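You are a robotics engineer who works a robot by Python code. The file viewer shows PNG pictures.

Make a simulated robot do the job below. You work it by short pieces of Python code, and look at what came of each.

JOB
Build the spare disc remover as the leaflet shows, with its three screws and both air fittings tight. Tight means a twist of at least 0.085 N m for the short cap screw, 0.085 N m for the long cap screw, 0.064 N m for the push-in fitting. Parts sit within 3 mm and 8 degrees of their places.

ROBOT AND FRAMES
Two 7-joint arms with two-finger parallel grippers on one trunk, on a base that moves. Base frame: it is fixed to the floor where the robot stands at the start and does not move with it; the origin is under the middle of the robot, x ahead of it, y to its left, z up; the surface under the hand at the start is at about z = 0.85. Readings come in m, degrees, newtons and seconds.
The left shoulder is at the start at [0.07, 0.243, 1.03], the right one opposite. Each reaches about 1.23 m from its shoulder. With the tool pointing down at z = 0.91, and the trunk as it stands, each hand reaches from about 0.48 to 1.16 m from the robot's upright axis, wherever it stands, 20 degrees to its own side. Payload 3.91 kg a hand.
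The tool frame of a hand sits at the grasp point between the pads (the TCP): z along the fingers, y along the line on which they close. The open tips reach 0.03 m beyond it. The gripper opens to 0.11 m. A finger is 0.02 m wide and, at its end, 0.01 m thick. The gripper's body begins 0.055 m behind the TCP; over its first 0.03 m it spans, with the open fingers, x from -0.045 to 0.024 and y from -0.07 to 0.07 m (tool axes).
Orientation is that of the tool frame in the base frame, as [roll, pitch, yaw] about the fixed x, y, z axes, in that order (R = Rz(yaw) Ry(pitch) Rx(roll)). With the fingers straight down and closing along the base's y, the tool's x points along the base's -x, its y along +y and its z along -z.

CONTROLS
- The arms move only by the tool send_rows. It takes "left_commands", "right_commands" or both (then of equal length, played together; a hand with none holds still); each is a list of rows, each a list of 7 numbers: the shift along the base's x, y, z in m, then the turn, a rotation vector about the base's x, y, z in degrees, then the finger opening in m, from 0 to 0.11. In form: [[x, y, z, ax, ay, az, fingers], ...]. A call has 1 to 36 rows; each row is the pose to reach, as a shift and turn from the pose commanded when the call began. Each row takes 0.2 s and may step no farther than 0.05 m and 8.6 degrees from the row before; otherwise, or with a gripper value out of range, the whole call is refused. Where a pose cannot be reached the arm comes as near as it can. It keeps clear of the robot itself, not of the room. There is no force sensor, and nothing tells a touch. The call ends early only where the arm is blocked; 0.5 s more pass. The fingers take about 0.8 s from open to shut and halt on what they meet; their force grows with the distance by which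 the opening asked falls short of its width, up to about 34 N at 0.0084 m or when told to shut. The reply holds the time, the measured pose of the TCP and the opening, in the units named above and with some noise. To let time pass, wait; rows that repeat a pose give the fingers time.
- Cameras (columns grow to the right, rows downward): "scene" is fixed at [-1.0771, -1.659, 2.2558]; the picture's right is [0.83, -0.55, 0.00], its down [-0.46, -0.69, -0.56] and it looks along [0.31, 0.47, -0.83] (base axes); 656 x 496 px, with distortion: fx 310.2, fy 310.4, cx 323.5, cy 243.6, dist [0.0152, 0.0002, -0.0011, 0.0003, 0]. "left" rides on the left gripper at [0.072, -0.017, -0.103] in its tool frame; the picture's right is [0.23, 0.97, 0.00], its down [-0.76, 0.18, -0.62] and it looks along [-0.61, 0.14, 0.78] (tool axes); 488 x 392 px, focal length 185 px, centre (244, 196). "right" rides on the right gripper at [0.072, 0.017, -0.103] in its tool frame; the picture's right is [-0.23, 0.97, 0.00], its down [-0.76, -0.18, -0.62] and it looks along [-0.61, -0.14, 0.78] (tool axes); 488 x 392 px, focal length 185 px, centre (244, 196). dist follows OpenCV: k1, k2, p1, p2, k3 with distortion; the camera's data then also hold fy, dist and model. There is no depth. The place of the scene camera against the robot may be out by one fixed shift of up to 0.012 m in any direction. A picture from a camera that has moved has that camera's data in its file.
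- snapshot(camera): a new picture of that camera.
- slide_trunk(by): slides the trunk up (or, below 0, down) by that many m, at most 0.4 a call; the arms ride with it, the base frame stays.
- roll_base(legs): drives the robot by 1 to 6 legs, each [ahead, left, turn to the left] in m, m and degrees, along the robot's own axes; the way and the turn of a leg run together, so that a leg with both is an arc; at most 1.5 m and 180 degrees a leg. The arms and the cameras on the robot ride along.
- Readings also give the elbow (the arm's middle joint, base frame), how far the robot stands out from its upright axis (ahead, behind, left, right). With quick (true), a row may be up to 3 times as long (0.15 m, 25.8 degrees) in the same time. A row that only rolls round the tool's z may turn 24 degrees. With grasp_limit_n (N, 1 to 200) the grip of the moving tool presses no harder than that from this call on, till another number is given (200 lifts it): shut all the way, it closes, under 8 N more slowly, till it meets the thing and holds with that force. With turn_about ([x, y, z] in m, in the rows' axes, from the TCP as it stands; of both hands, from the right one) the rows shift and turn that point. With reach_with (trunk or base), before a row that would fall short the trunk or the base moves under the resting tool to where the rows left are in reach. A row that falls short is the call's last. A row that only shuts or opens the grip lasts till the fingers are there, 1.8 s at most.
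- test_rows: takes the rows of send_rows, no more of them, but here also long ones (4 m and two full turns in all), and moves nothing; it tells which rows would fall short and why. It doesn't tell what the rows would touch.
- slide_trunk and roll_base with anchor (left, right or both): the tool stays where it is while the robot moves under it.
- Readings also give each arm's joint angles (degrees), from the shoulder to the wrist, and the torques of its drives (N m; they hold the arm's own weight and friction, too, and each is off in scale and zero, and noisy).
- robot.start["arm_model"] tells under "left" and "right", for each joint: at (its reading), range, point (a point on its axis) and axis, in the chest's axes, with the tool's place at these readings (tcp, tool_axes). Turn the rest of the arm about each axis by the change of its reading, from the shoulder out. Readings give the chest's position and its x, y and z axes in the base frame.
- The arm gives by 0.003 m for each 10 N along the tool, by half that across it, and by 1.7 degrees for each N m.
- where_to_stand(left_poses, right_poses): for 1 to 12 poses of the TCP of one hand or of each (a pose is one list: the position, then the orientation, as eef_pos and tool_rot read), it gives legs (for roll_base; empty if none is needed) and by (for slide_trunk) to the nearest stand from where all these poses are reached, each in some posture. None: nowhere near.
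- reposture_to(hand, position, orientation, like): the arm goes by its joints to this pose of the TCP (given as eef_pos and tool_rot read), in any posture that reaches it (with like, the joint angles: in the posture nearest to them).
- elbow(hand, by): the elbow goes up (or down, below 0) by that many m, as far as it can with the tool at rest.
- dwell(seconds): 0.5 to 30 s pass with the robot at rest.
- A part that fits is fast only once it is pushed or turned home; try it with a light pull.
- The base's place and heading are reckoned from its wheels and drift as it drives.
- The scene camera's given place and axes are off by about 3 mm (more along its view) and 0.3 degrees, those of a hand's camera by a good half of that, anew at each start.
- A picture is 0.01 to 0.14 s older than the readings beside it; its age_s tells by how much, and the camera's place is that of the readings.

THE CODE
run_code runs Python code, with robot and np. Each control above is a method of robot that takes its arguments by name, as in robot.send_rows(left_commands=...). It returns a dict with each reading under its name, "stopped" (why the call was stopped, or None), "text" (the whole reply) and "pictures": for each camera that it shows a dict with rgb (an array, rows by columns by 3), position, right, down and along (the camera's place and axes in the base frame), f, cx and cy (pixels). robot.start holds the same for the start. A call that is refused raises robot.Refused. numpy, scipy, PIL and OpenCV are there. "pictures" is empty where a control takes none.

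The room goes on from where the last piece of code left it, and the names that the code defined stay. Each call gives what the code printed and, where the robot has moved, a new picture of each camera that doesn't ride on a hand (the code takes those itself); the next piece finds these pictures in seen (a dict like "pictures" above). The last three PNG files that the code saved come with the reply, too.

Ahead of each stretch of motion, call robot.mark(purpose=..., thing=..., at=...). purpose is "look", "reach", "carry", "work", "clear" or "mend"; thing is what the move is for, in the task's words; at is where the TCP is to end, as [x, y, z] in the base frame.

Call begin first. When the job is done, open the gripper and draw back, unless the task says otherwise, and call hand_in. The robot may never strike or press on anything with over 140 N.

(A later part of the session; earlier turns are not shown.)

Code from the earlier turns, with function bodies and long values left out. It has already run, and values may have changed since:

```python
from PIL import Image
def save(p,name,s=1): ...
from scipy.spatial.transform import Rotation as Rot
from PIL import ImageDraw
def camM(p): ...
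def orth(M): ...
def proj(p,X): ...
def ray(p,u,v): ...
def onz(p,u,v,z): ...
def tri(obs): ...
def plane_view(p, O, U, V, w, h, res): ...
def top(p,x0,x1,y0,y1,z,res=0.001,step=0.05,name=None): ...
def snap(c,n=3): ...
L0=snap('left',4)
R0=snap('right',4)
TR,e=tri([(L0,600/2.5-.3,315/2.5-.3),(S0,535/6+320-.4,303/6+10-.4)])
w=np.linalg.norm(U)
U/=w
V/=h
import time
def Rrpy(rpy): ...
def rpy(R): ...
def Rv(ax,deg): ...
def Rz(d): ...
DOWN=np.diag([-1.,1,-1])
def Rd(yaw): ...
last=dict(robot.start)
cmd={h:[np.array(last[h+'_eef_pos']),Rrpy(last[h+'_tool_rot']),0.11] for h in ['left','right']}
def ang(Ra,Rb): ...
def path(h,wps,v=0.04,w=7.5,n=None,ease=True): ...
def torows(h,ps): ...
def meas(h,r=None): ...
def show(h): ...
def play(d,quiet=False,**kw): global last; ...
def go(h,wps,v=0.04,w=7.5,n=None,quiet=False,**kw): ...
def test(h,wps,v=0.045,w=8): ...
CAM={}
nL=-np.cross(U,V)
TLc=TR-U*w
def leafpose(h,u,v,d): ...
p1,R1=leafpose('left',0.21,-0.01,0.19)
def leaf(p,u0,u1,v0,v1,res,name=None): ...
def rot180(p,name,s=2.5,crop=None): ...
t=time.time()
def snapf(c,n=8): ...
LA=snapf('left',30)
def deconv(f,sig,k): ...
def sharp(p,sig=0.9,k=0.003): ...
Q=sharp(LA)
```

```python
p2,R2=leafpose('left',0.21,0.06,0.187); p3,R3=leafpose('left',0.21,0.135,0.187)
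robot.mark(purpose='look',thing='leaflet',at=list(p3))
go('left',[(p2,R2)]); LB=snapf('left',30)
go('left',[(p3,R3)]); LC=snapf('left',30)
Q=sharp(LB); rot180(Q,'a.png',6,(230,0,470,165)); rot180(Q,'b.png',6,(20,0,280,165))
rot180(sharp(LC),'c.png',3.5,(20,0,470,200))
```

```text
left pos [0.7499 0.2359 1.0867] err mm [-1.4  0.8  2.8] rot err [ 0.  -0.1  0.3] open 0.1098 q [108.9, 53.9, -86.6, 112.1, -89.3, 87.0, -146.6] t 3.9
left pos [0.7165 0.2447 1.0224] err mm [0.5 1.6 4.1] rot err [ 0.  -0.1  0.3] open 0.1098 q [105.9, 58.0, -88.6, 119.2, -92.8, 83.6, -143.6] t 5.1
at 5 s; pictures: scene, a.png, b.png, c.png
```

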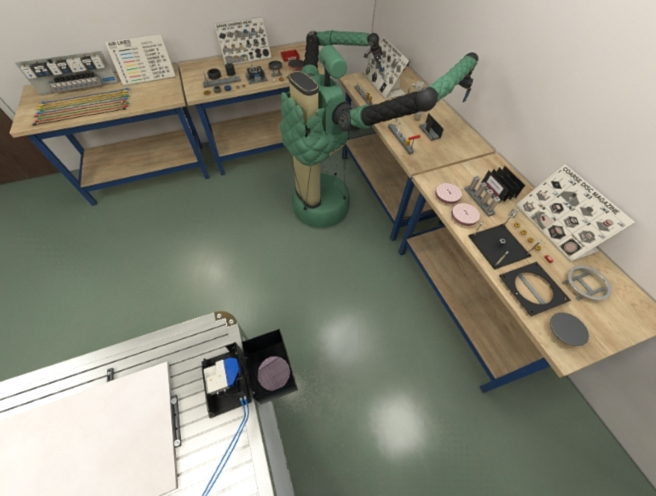

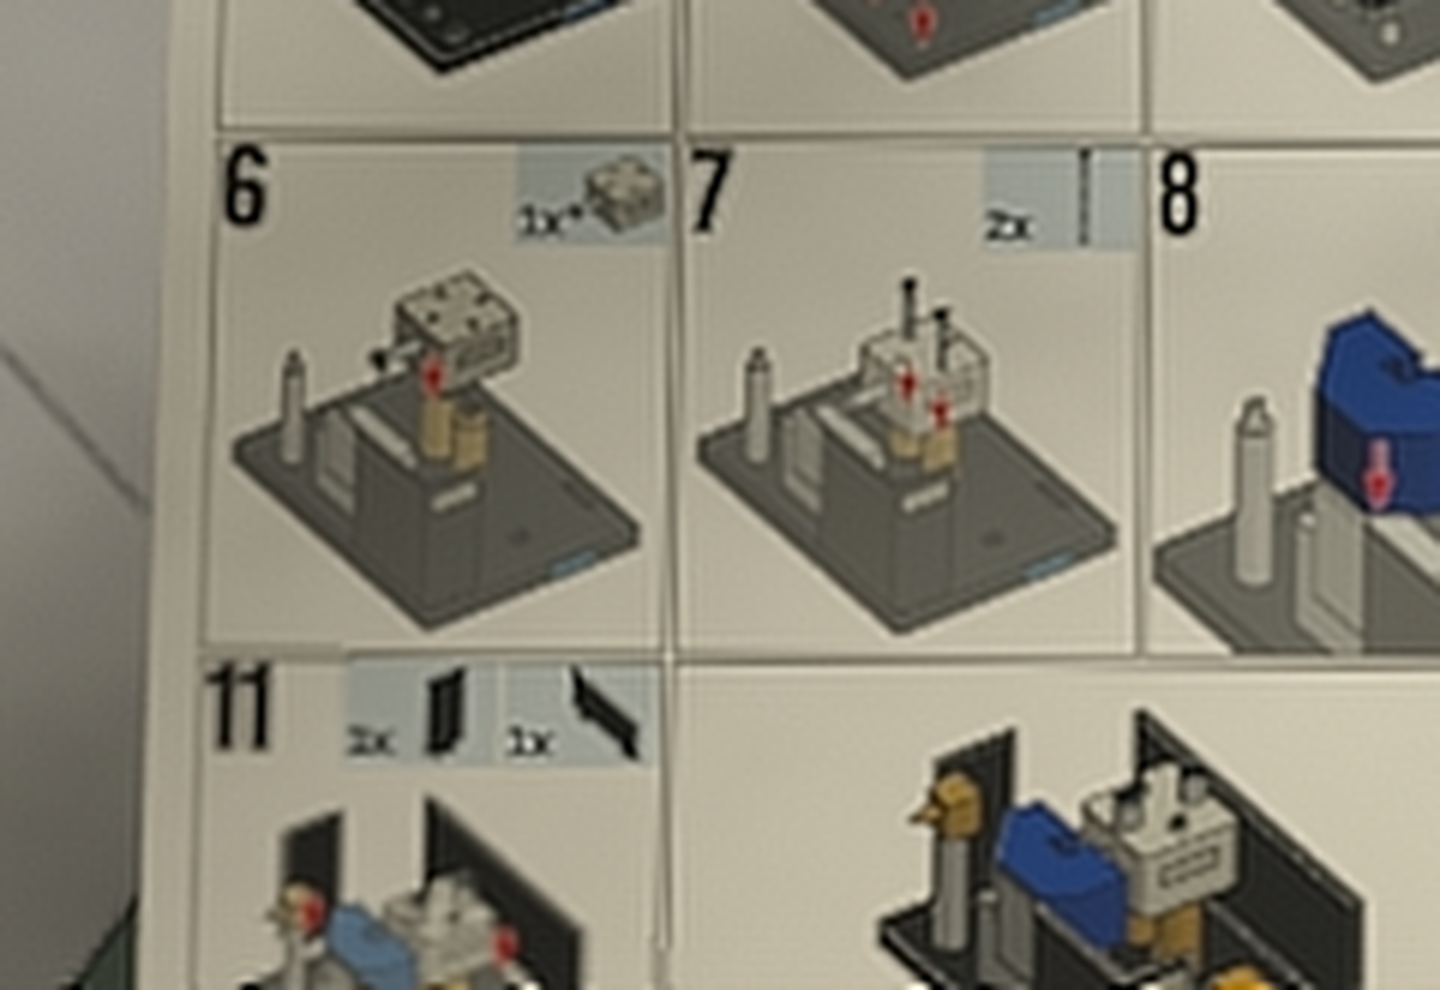

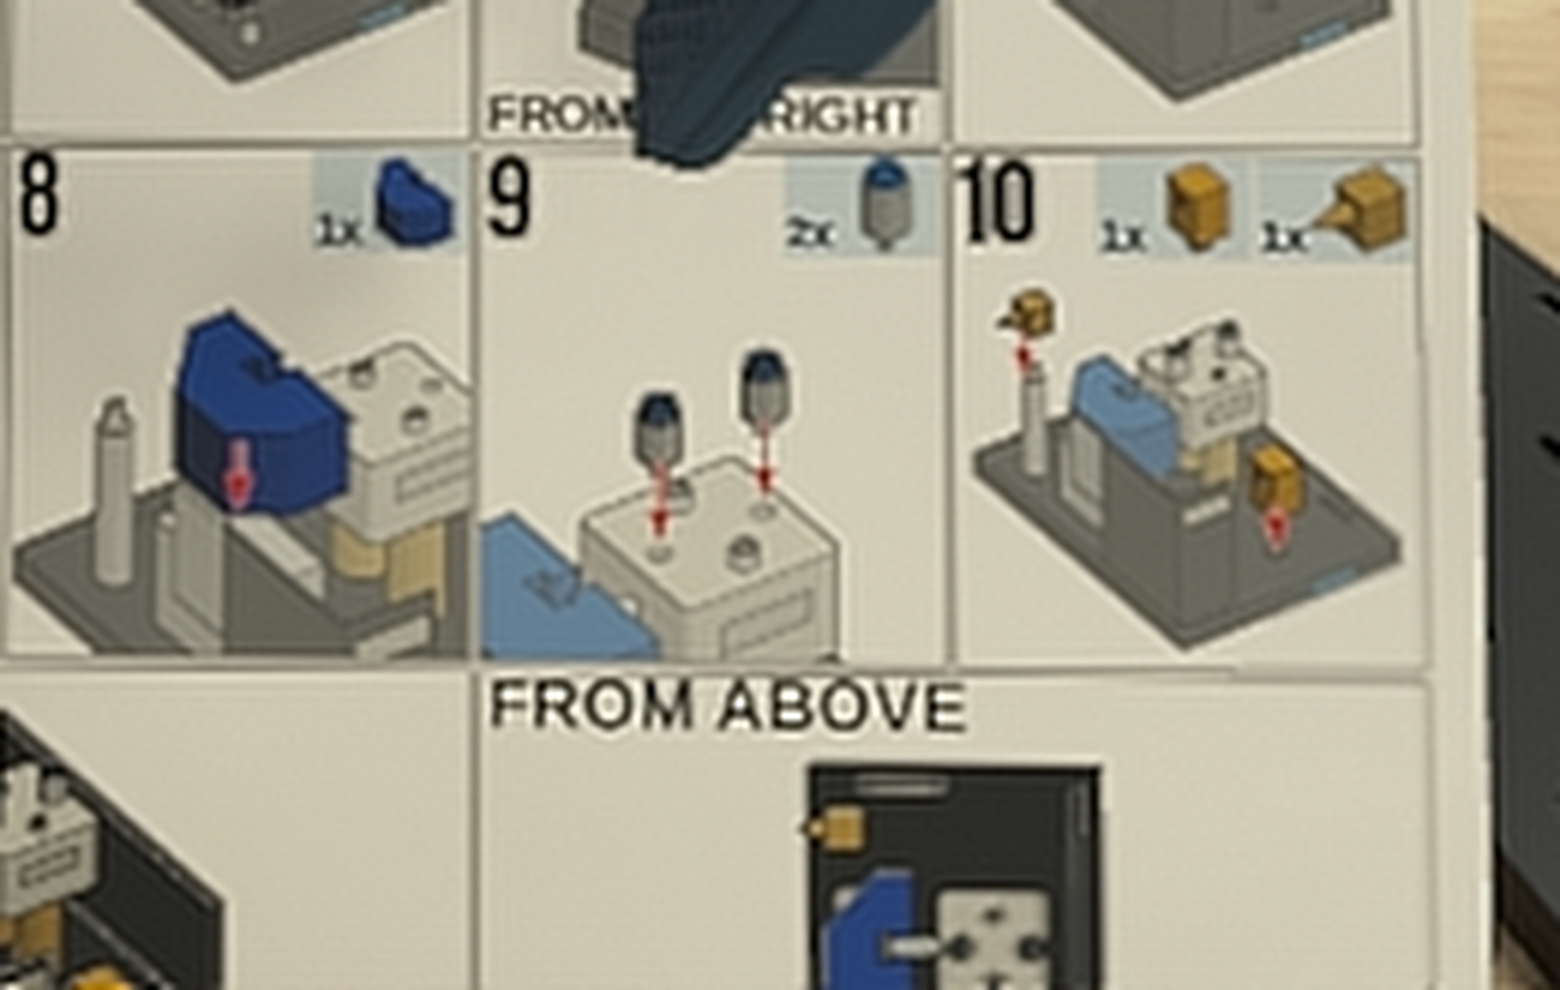

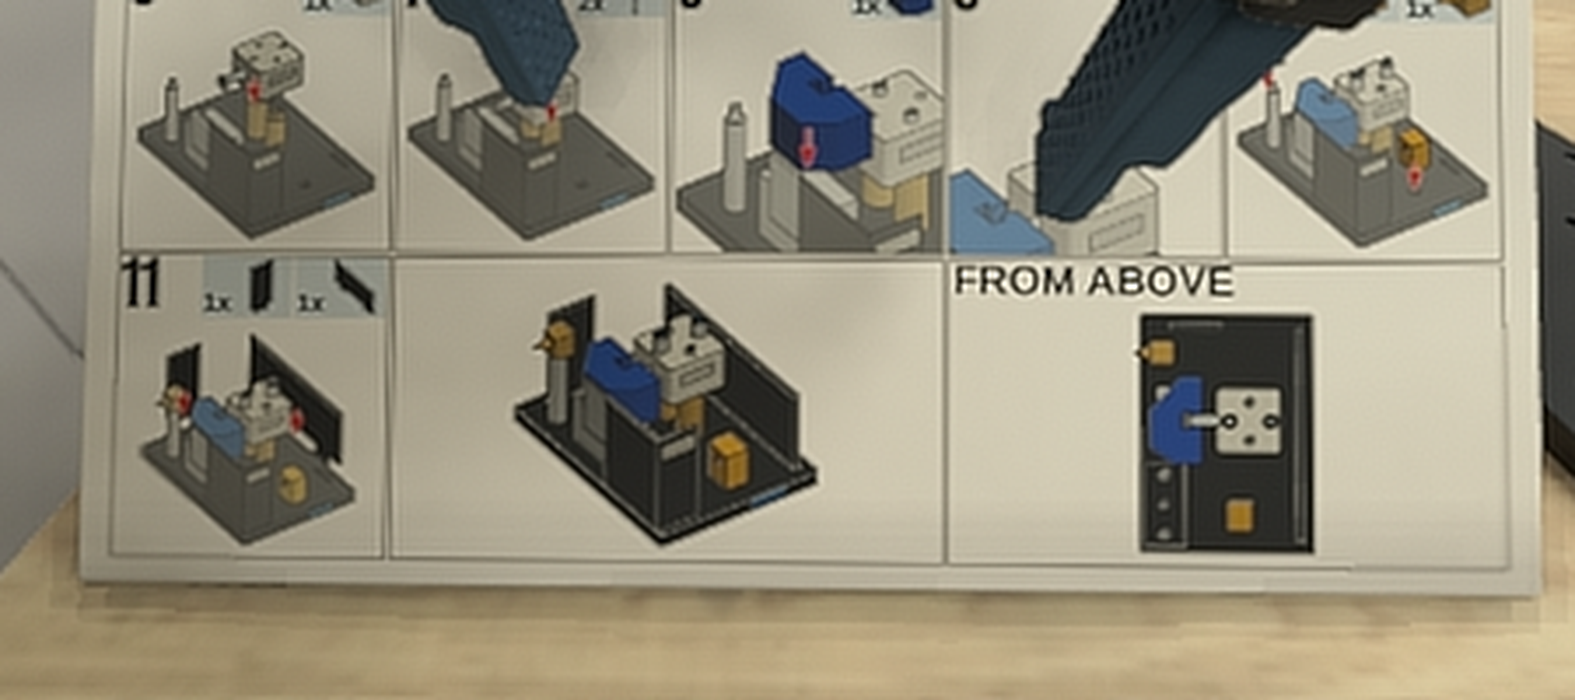

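```python
LC=snapf('left',80)
Q=sharp(LC,0.9,0.0012)
rot180(Q,'a.png',11,(225,38,335,125)); rot180(Q,'b.png',12,(85,36,160,116)); rot180(Q,'c.png',11,(355,38,445,130))
```

```text
at 5 s; pictures: a.png, b.png, c.png
```

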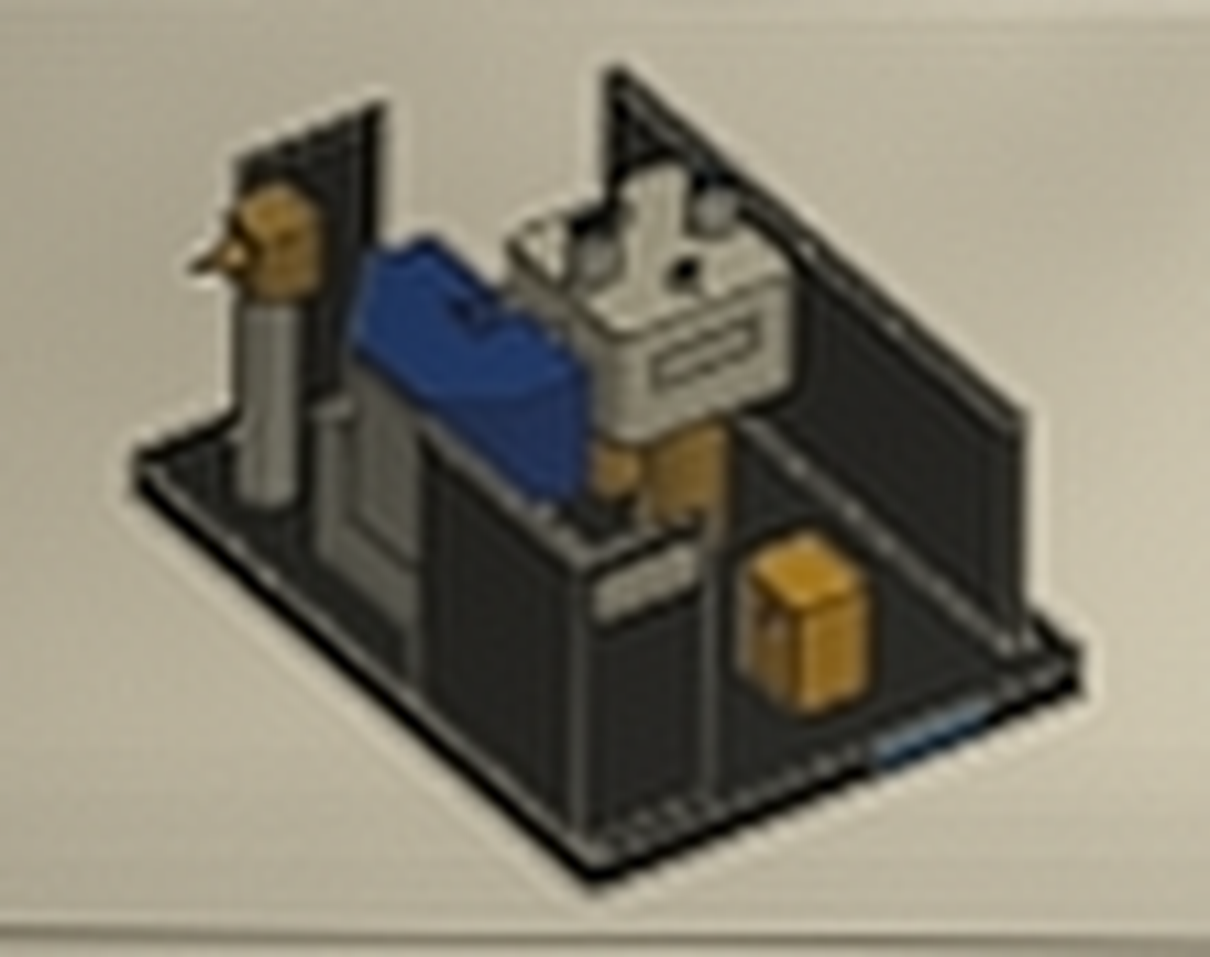

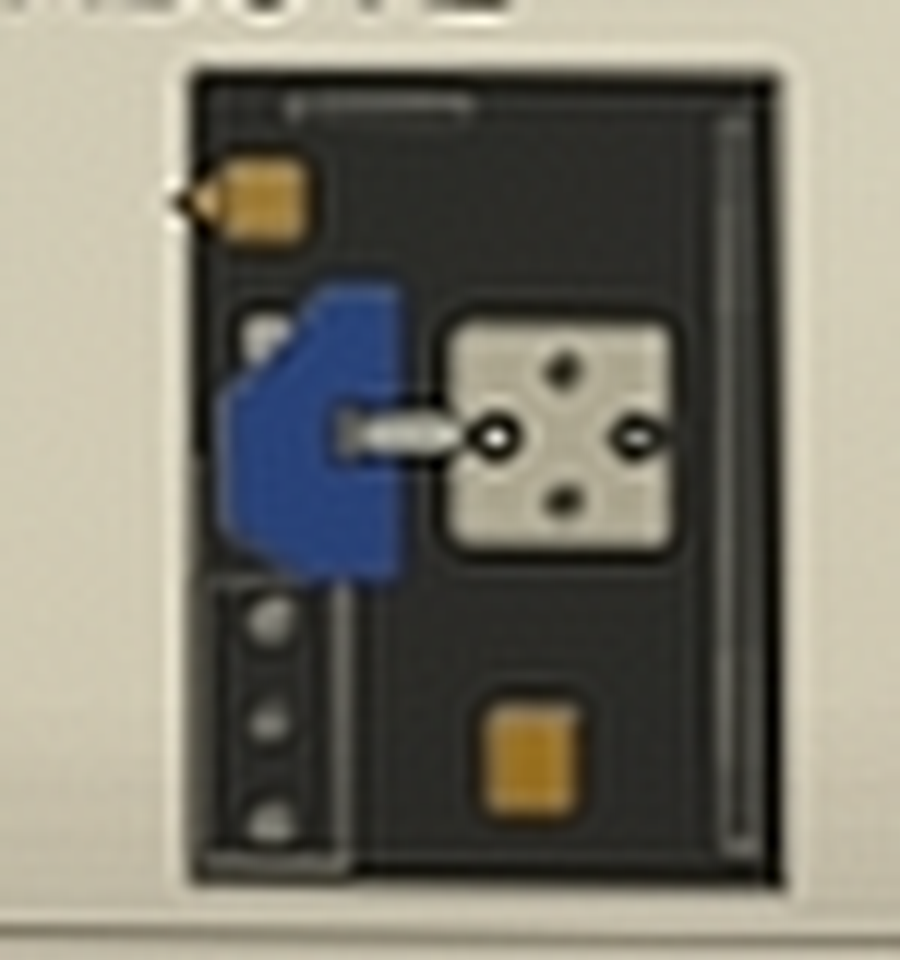

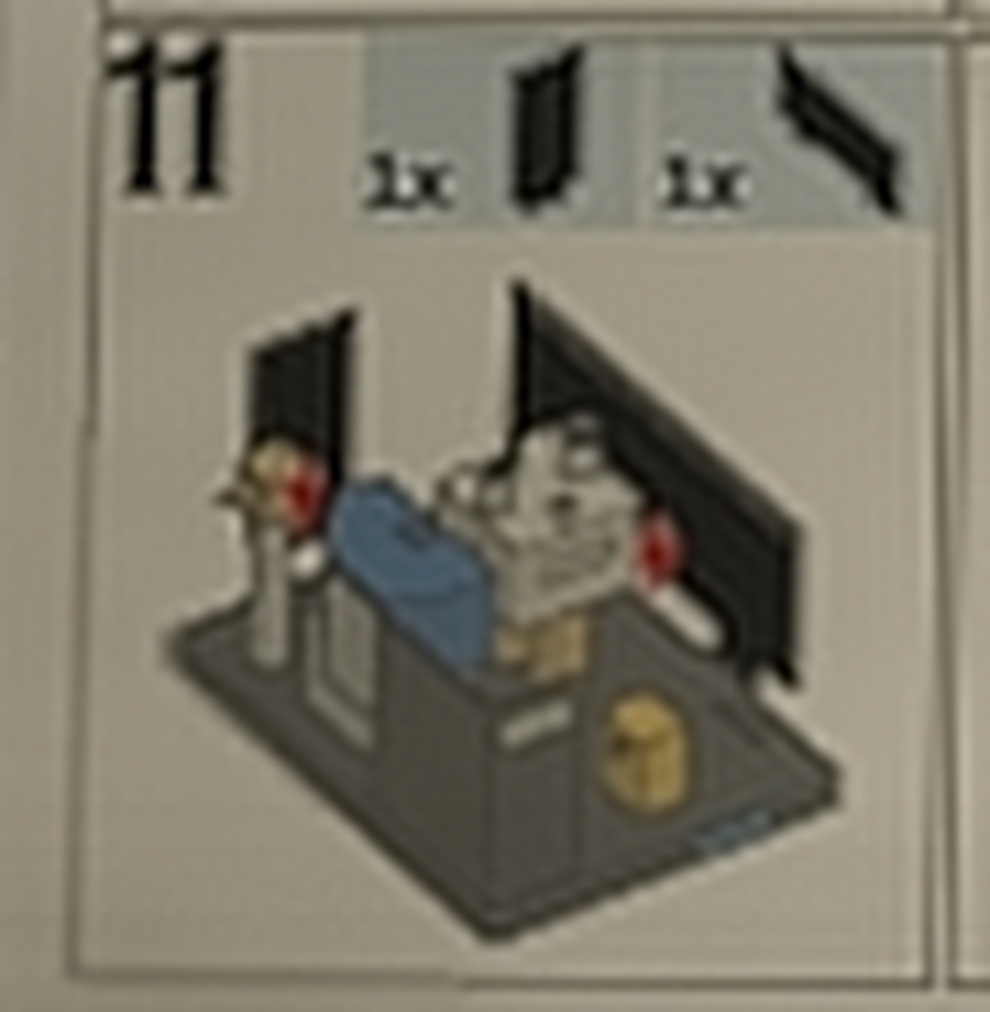

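```python
S1=snapf('scene',60)
Q=sharp(S1,0.6,0.003)
Image.fromarray(Q['rgb']).crop((345,70,465,170)).resize((1440,1200),Image.LANCZOS).save('s.png')
```

```text
at 5 s; pictures: s.png
```

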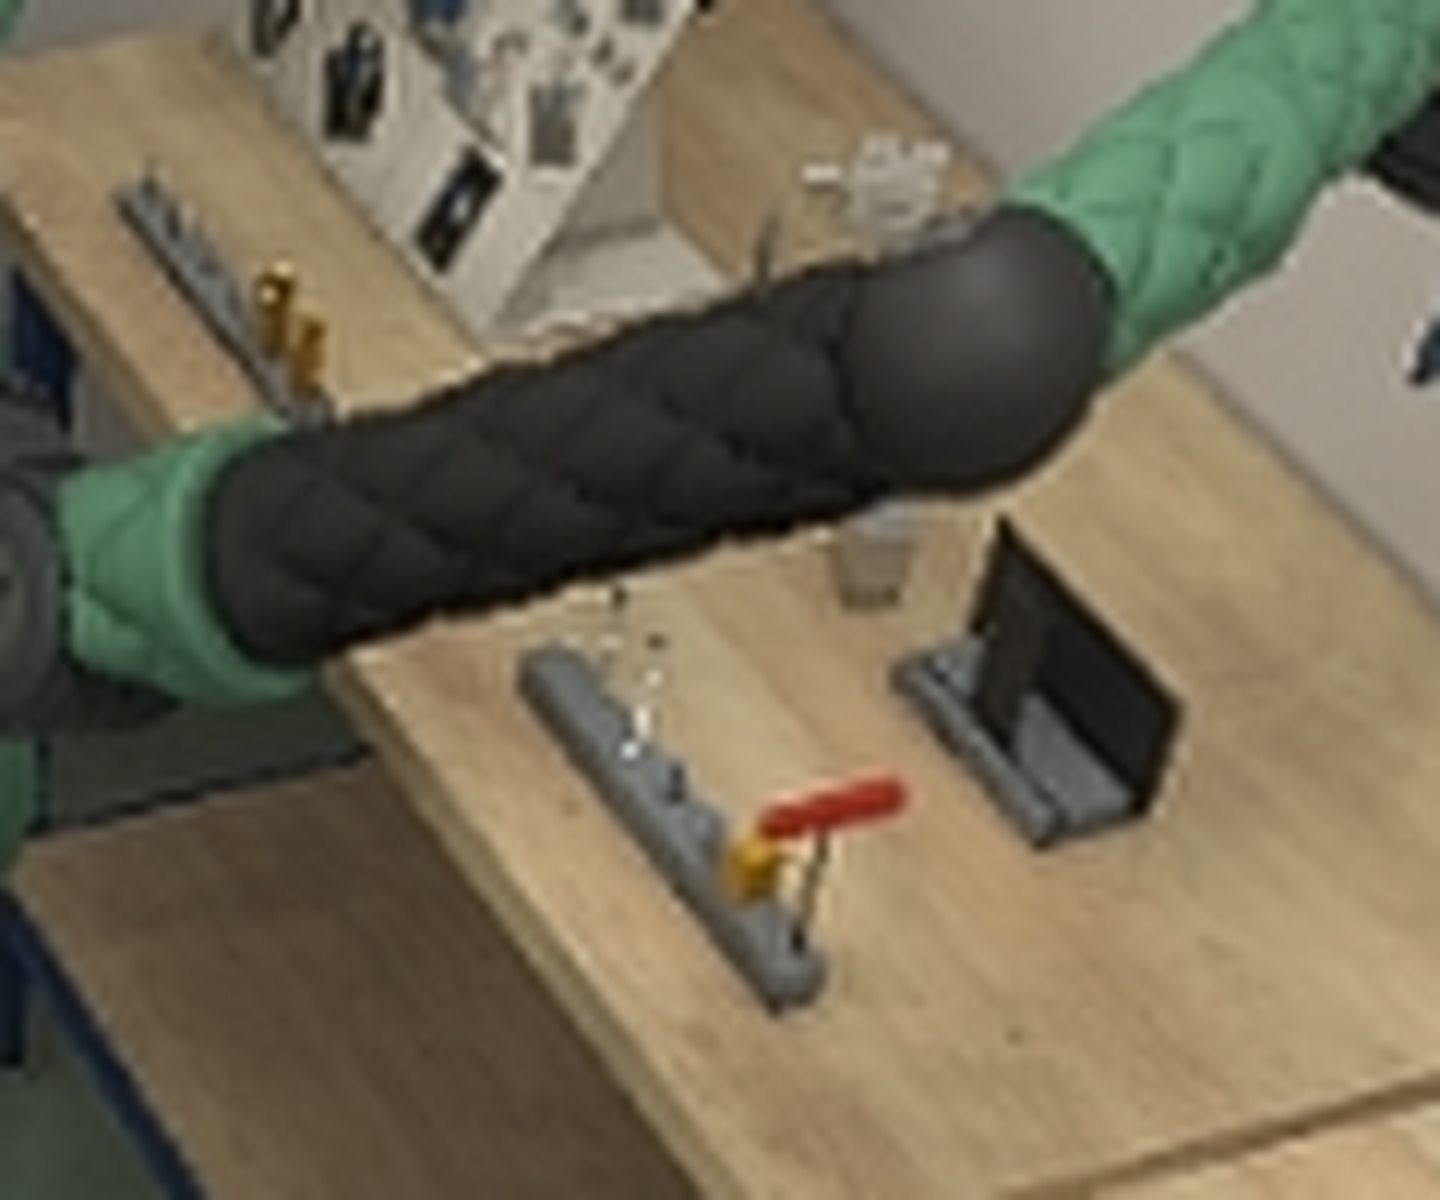

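```python
pl=np.array([0.55,0.25,1.0]); pr=np.array([0.50,-0.20,1.08])
test('left',[(pl,Rd(-13))]); test('right',[(pr,Rd(0))])
robot.mark(purpose='reach',thing='dowel pin',at=list(pl))
play({'left':path('left',[(pl,Rd(-13))]),'right':path('right',[(pr,Rd(0))])})
L1=snapf('left',30); R1p=snapf('right',20)
rot180(sharp(L1),'l.png',3,(0,0,488,240)); rot180(R1p,'r.png',3,(0,0,488,240))
```

```text
every row is in reach
every row is in reach
left pos [0.5507 0.2496 1.0044] err mm [ 0.7 -0.4  4.4] rot err [-0.  -0.2 -0.2] open 0.1098 q [109.1, 62.0, -89.5, 130.9, -72.3, 96.9, -123.1] t 8.6
right pos [ 0.4984 -0.1976  1.0827] err mm [-1.6  2.4  2.7] rot err [ 0.   0.2 -0.1] open 0.11 q [-19.6, 134.9, 43.2, 132.4, 131.3, -72.9, 60.8] t 8.6
at 9 s; pictures: scene, l.png, r.png
```

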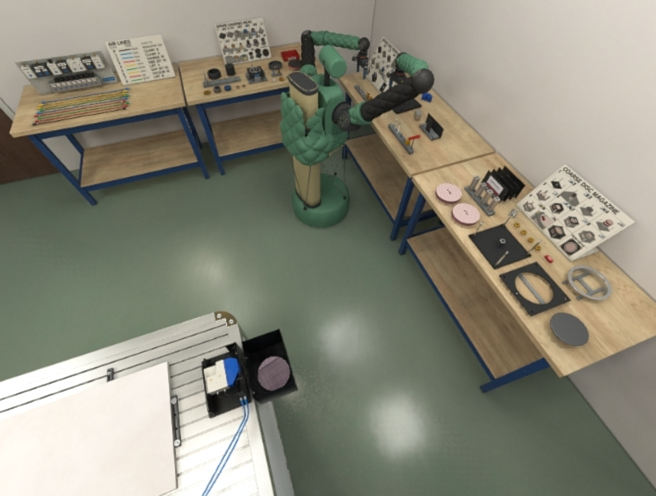

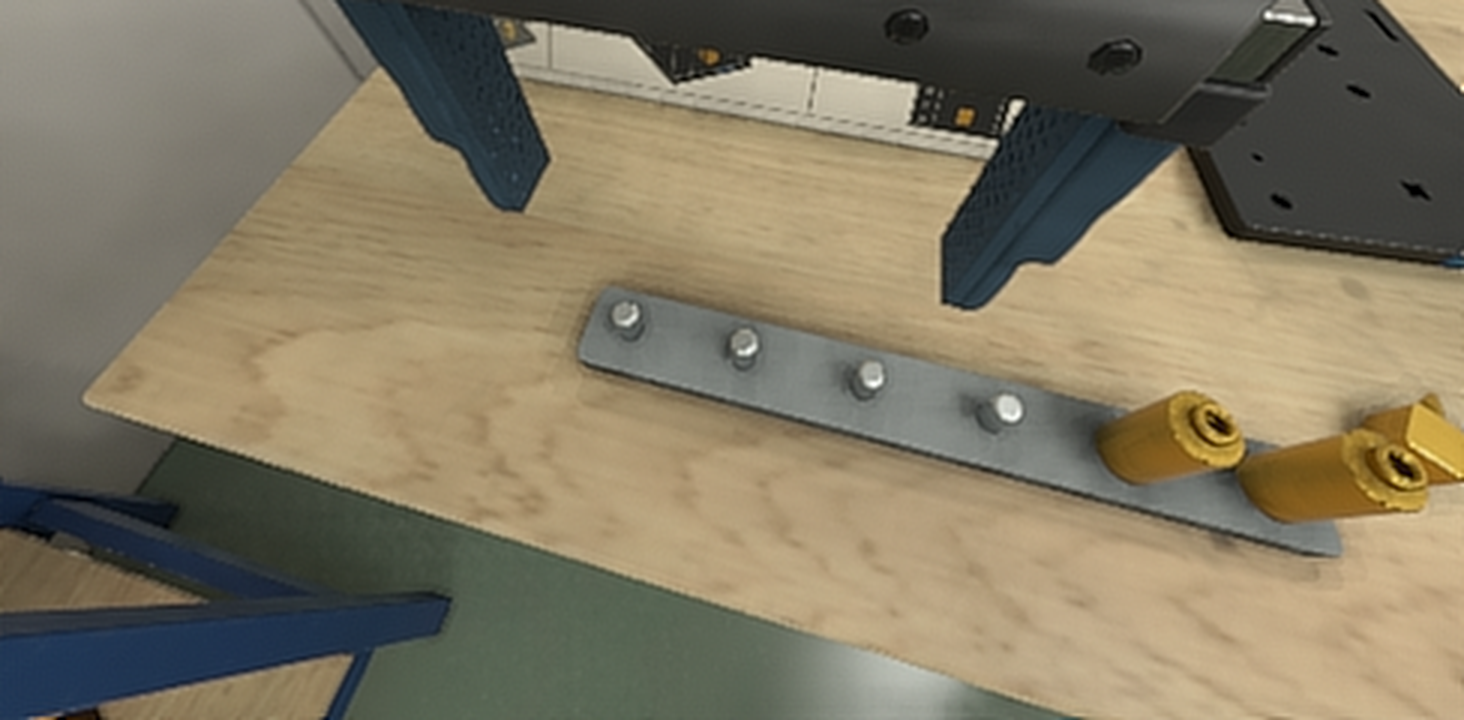

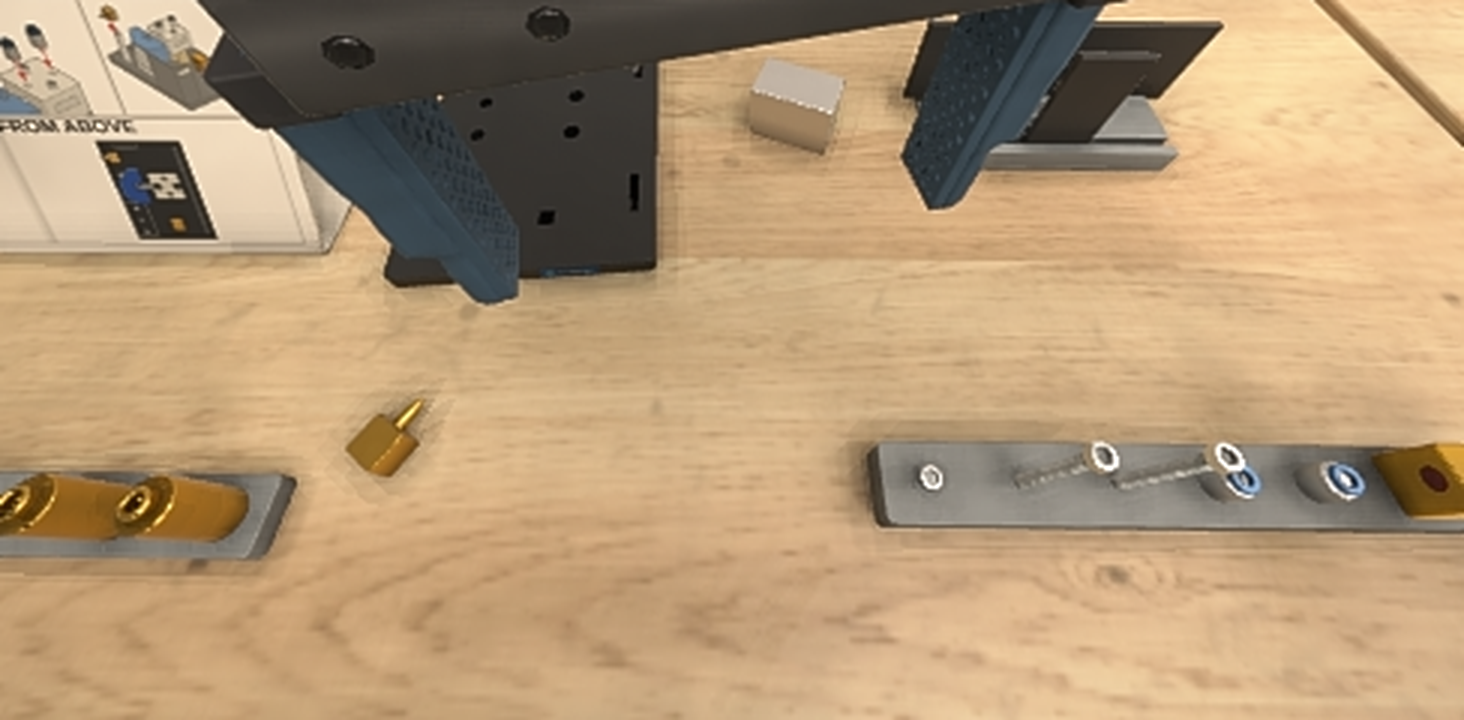

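```python
S2=snapf('scene',40)
Q=sharp(S2,0.6,0.003)
Image.fromarray(Q['rgb']).crop((335,30,505,185)).resize((1360,1240),Image.LANCZOS).save('s.png')
top(R1p,0.3,0.95,-0.7,0.25,0.85,res=0.0007,step=0.05,name='r.png')
top(sharp(L1),0.4,0.9,-0.25,0.55,0.85,res=0.0006,step=0.05,name='l.png')
```

```text
at 9 s; pictures: s.png, r.png, l.png
```

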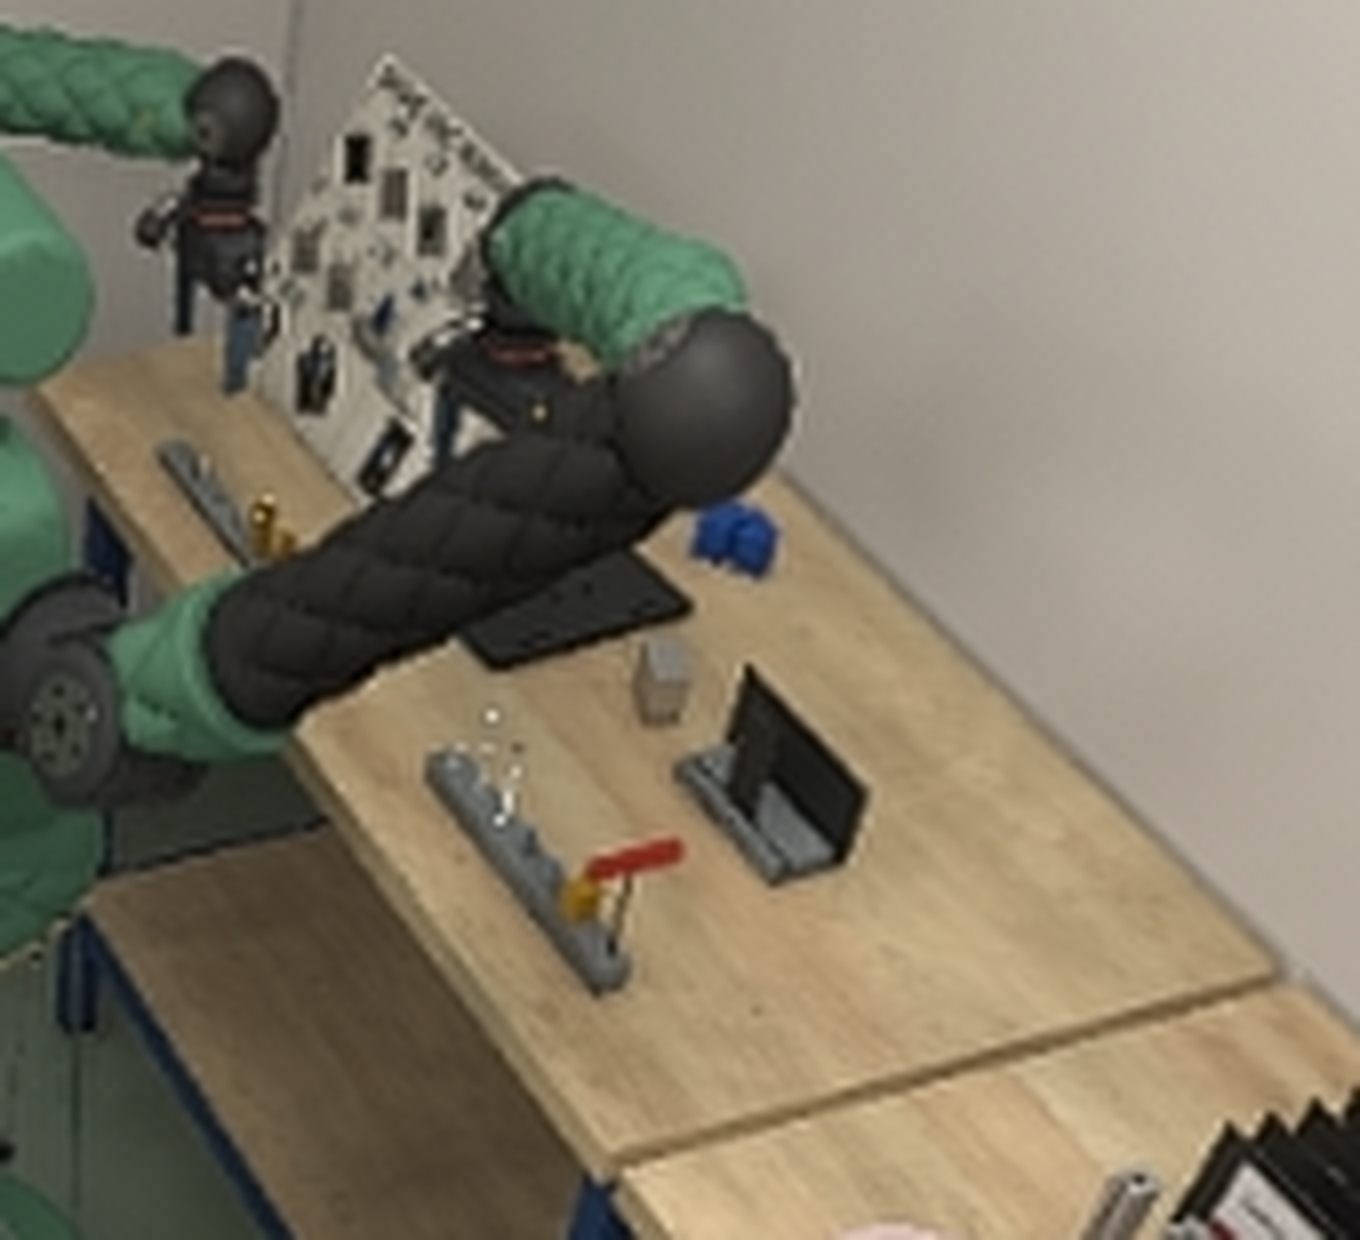

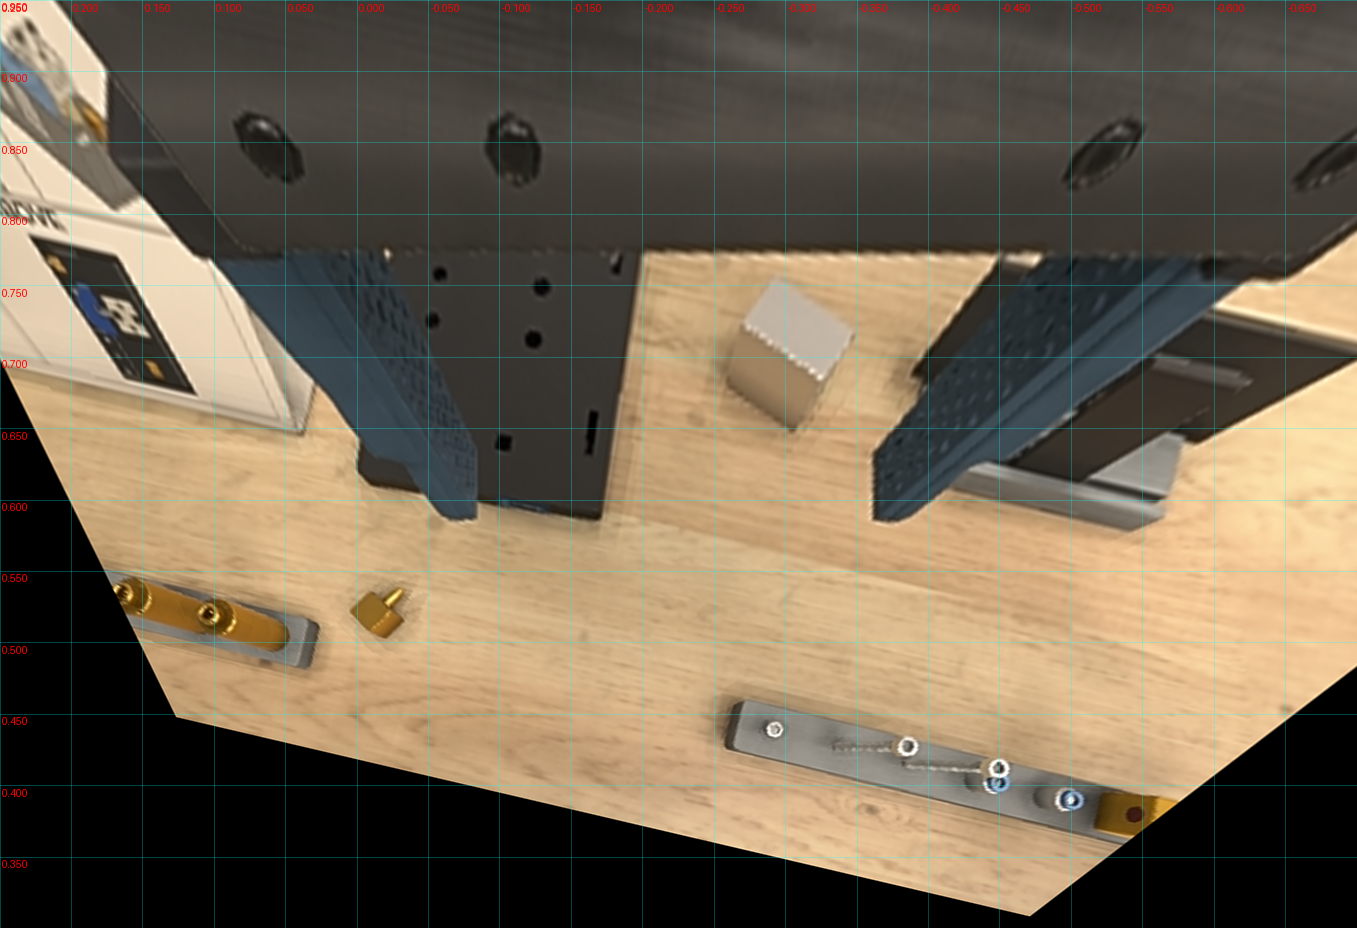

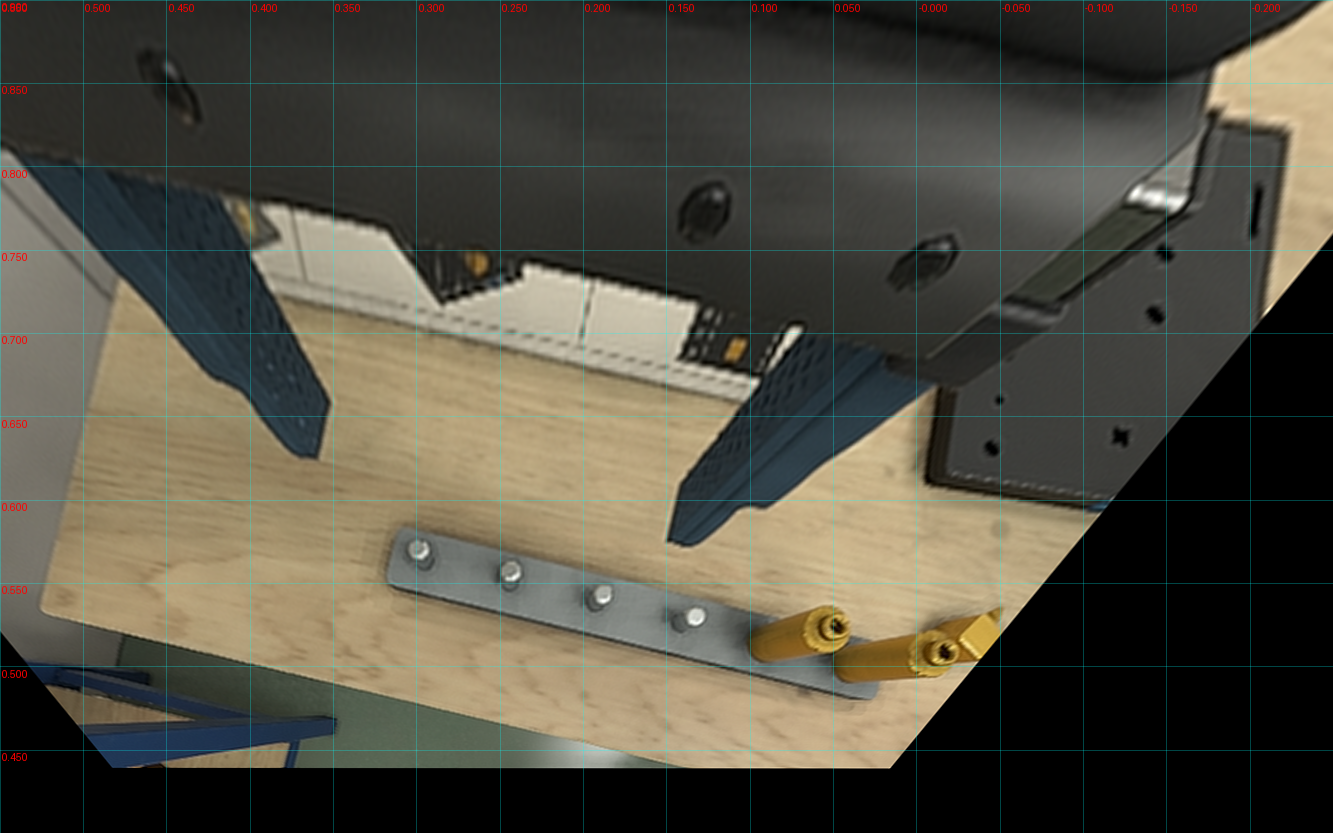

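```python
print(last['text'])
r=robot.snapshot(camera='left'); print(r['text'])
def crop(p,box,s,name=None,marks=None,grid=0):
    x0,y0,x1,y1=box
    im=Image.fromarray(p['rgb']).crop(box).resize(((x1-x0)*s,(y1-y0)*s),Image.BICUBIC)
    d=ImageDraw.Draw(im,'RGBA')
    if grid:
        for u in range(-(-x0//grid)*grid,x1,grid):
            d.line([((u-x0+.5)*s,0),((u-x0+.5)*s,im.height)],fill=(0,255,255,50)); d.text(((u-x0+.5)*s+2,2),str(u),fill=(255,0,0,255))
        for v in range(-(-y0//grid)*grid,y1,grid):
            d.line([(0,(v-y0+.5)*s),(im.width,(v-y0+.5)*s)],fill=(0,255,255,50)); d.text((2,(v-y0+.5)*s+2),str(v),fill=(255,0,0,255))
    for m in marks or []:
        m=np.atleast_2d(m); q=[((u-x0+.5)*s,(v-y0+.5)*s) for u,v in m]
        if len(q)==1: d.ellipse([q[0][0]-2,q[0][1]-2,q[0][0]+2,q[0][1]+2],fill=(255,0,0,255))
        else: d.line(q,fill=(255,0,255,200))
    if name: im.save(name)
    return im
Image.fromarray(sharp(S1,0.6)['rgb']).crop((385,40,435,100)).resize((900,1080),Image.LANCZOS).save('s.png')
def fingers(p,h,r,op):
    t,R=meas(h,r); out=[]
    for s in [-1,1]:
        out.append(proj(p,t+np.array([[0.01,s*op/2,-0.03],[0.01,s*op/2,0.03],[-0.01,s*op/2,0.03],[-0.01,s*op/2,-0.03]])@R.T))
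    return out
crop(sharp(L1),(130,120,370,240),6,'l.png',fingers(L1,'left',last,0.11),10)
crop(R1p,(130,120,370,240),6,'r.png',fingers(R1p,'right',last,0.11),10)
```

```text
clock: 8.6
left_eef_pos: [0.5507, 0.2496, 1.0044]
left_tool_rot: [-180.0, 0.2, 166.8]
left_opening: 0.1098
left_joint angles: [109.1, 62.0, -89.5, 130.9, -72.3, 96.9, -123.1]
left_joint torques: [44.26, -8.46, 17.57, -8.46, 0.04, -0.33, 0.22]
left_elbow: [0.3424, 0.7025, 1.127]
right_eef_pos: [0.4984, -0.1976, 1.0827]
right_tool_rot: [-180.0, -0.2, 179.9]
right_opening: 0.11
right_joint angles: [-19.6, 134.9, 43.2, 132.4, 131.3, -72.9, 60.8]
right_joint torques: [23.91, 17.09, 8.65, -7.74, 0.57, 0.06, 0.45]
right_elbow: [0.23, -0.6039, 1.3963]
left joints allow a turn about the tool's z of: [50.0, -300.0]
right joints allow a turn about the tool's z of: [120.0, -250.0]
trunk travel left (down, up): [-0.475, 0.465]
robot x, y, heading: [0.0009, -0.0022, 0.2]
stands out: [0.605, 0.27, 0.78, 0.703]
chest position: [0.0059, 0.0009, 1.0304]
chest axes: [[1.0, 0.0001, -0.0067], [-0.0001, 1.0, -0.0005], [0.0067, 0.0005, 1.0]]
taken
at 9 s; pictures: s.png, l.png, r.png
```

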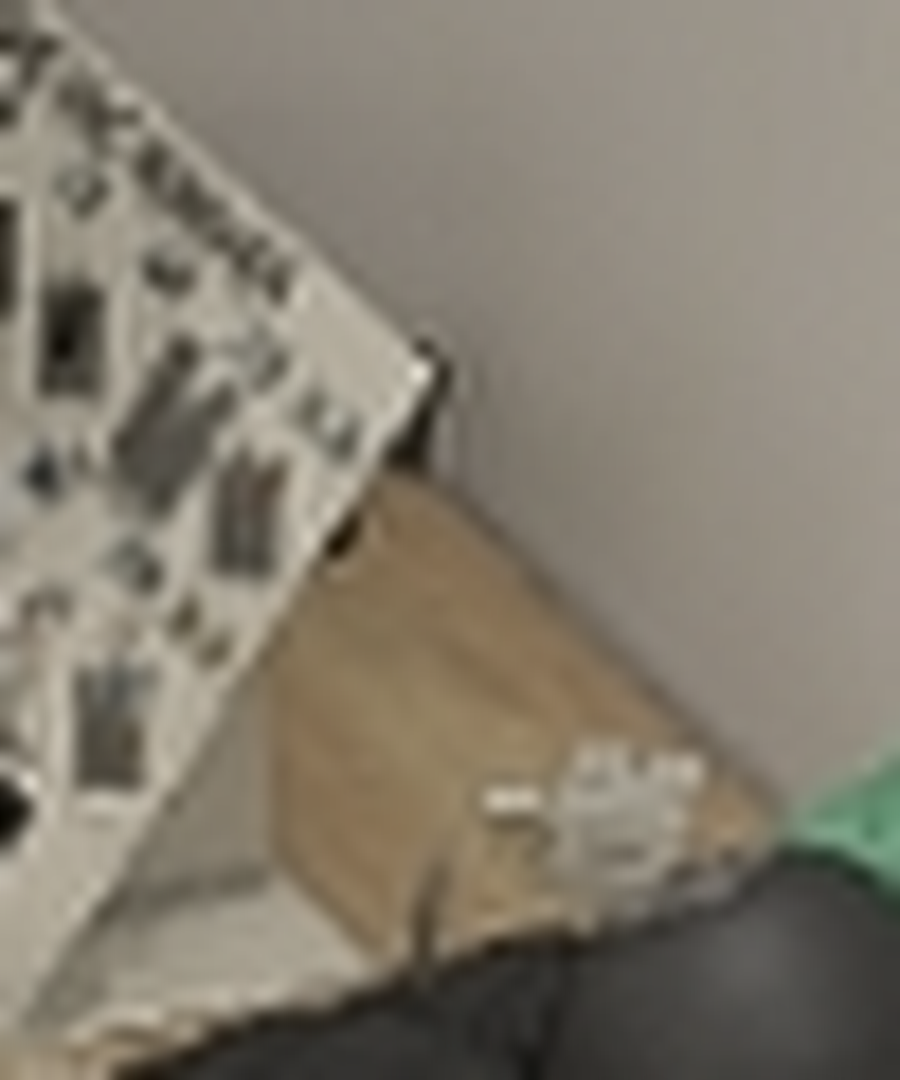

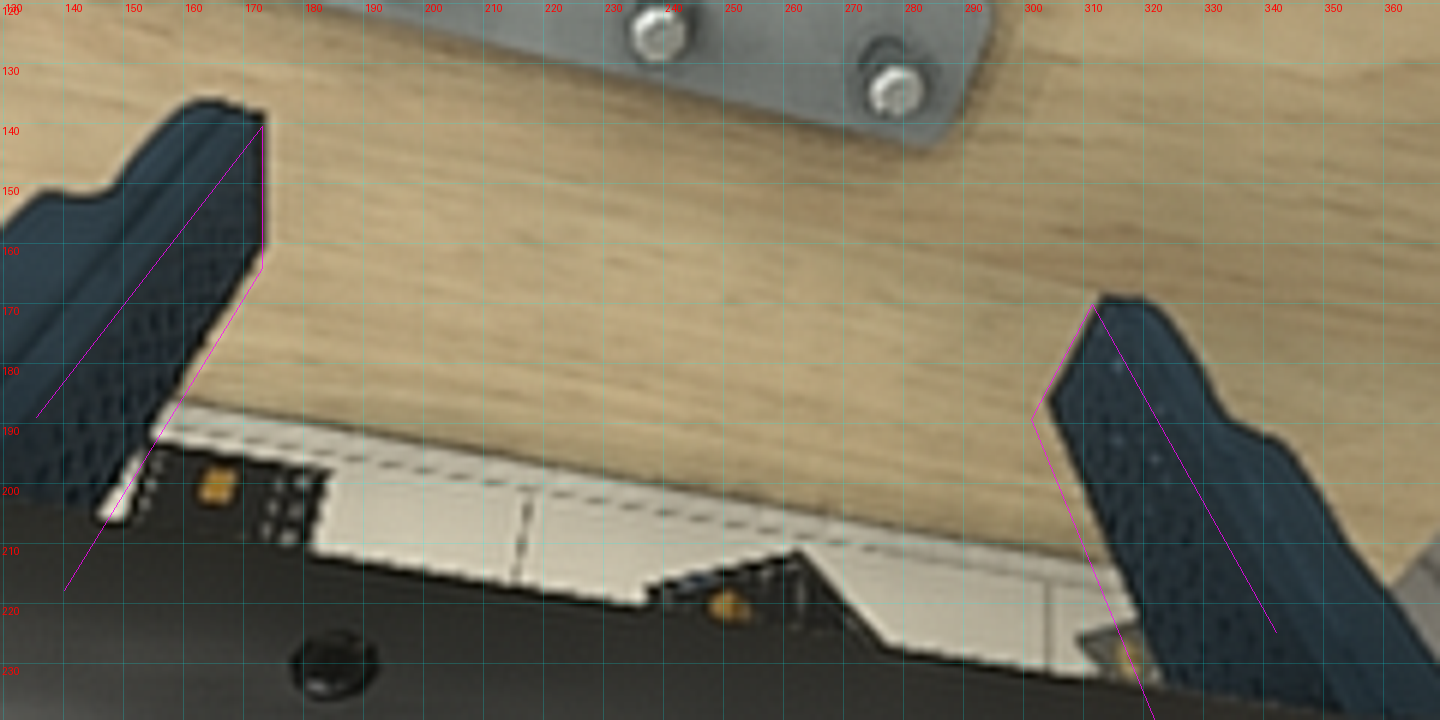

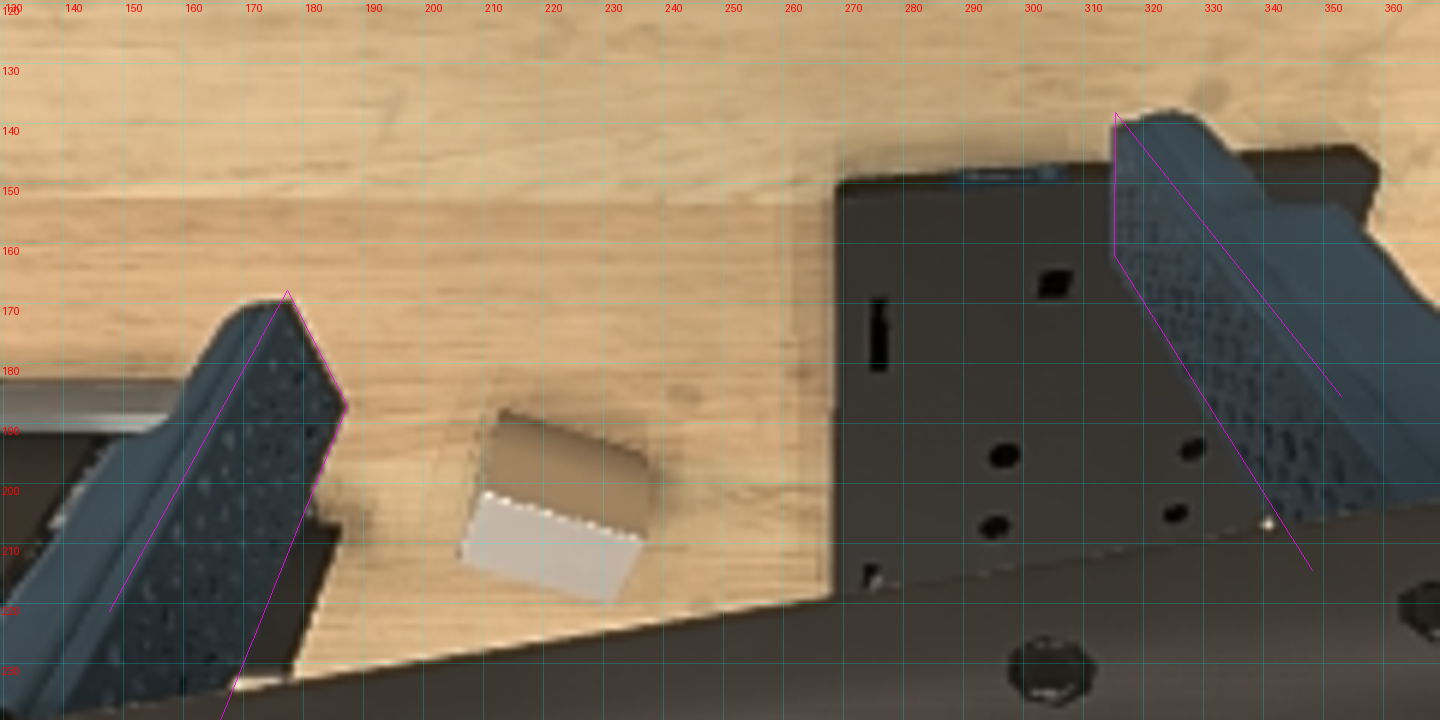

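```python
def relcam(p,h,r):
    t,R=meas(h,r); return R.T@(p['position']-t), R.T@orth(camM(p)).T
for p,h,r in [(L0,'left',robot.start),(L1,'left',last),(R0,'right',robot.start),(R1p,'right',last)]:
    a,b=relcam(p,h,r); print(h,np.round(a*1000,2),np.round(rpy(b),2))
r=robot.snapshot(camera='left'); print(r.keys()); print(r['pictures']['left']['position'],r['pictures']['left']['right'])
import os; print(os.listdir('.'))
```

```text
left [  70.8  -16.9 -104. ] [-38.49   0.1   76.83]
left [  72.83  -16.44 -101.25] [-3.847e+01  1.000e-02  7.685e+01]
right [  71.21   17.28 -101.88] [-38.6    0.11 103.08]
right [  72.39   15.37 -102.75] [-3.8670e+01  3.0000e-02  1.0304e+02]
dict_keys(['stopped', 'text', 'taken', 'pictures'])
[0.4757 0.2503 1.1054] [ 8.e-04  1.e+00 -6.e-04]
['now.json', '.link', 'r.png', '.new', 'a.png', '.mark', 'c.png', 's.png', '.shown', 'l.png', 'printed.txt', 'pics', 'b.png']
at 9 s; pictures: none, as the robot has not moved
```

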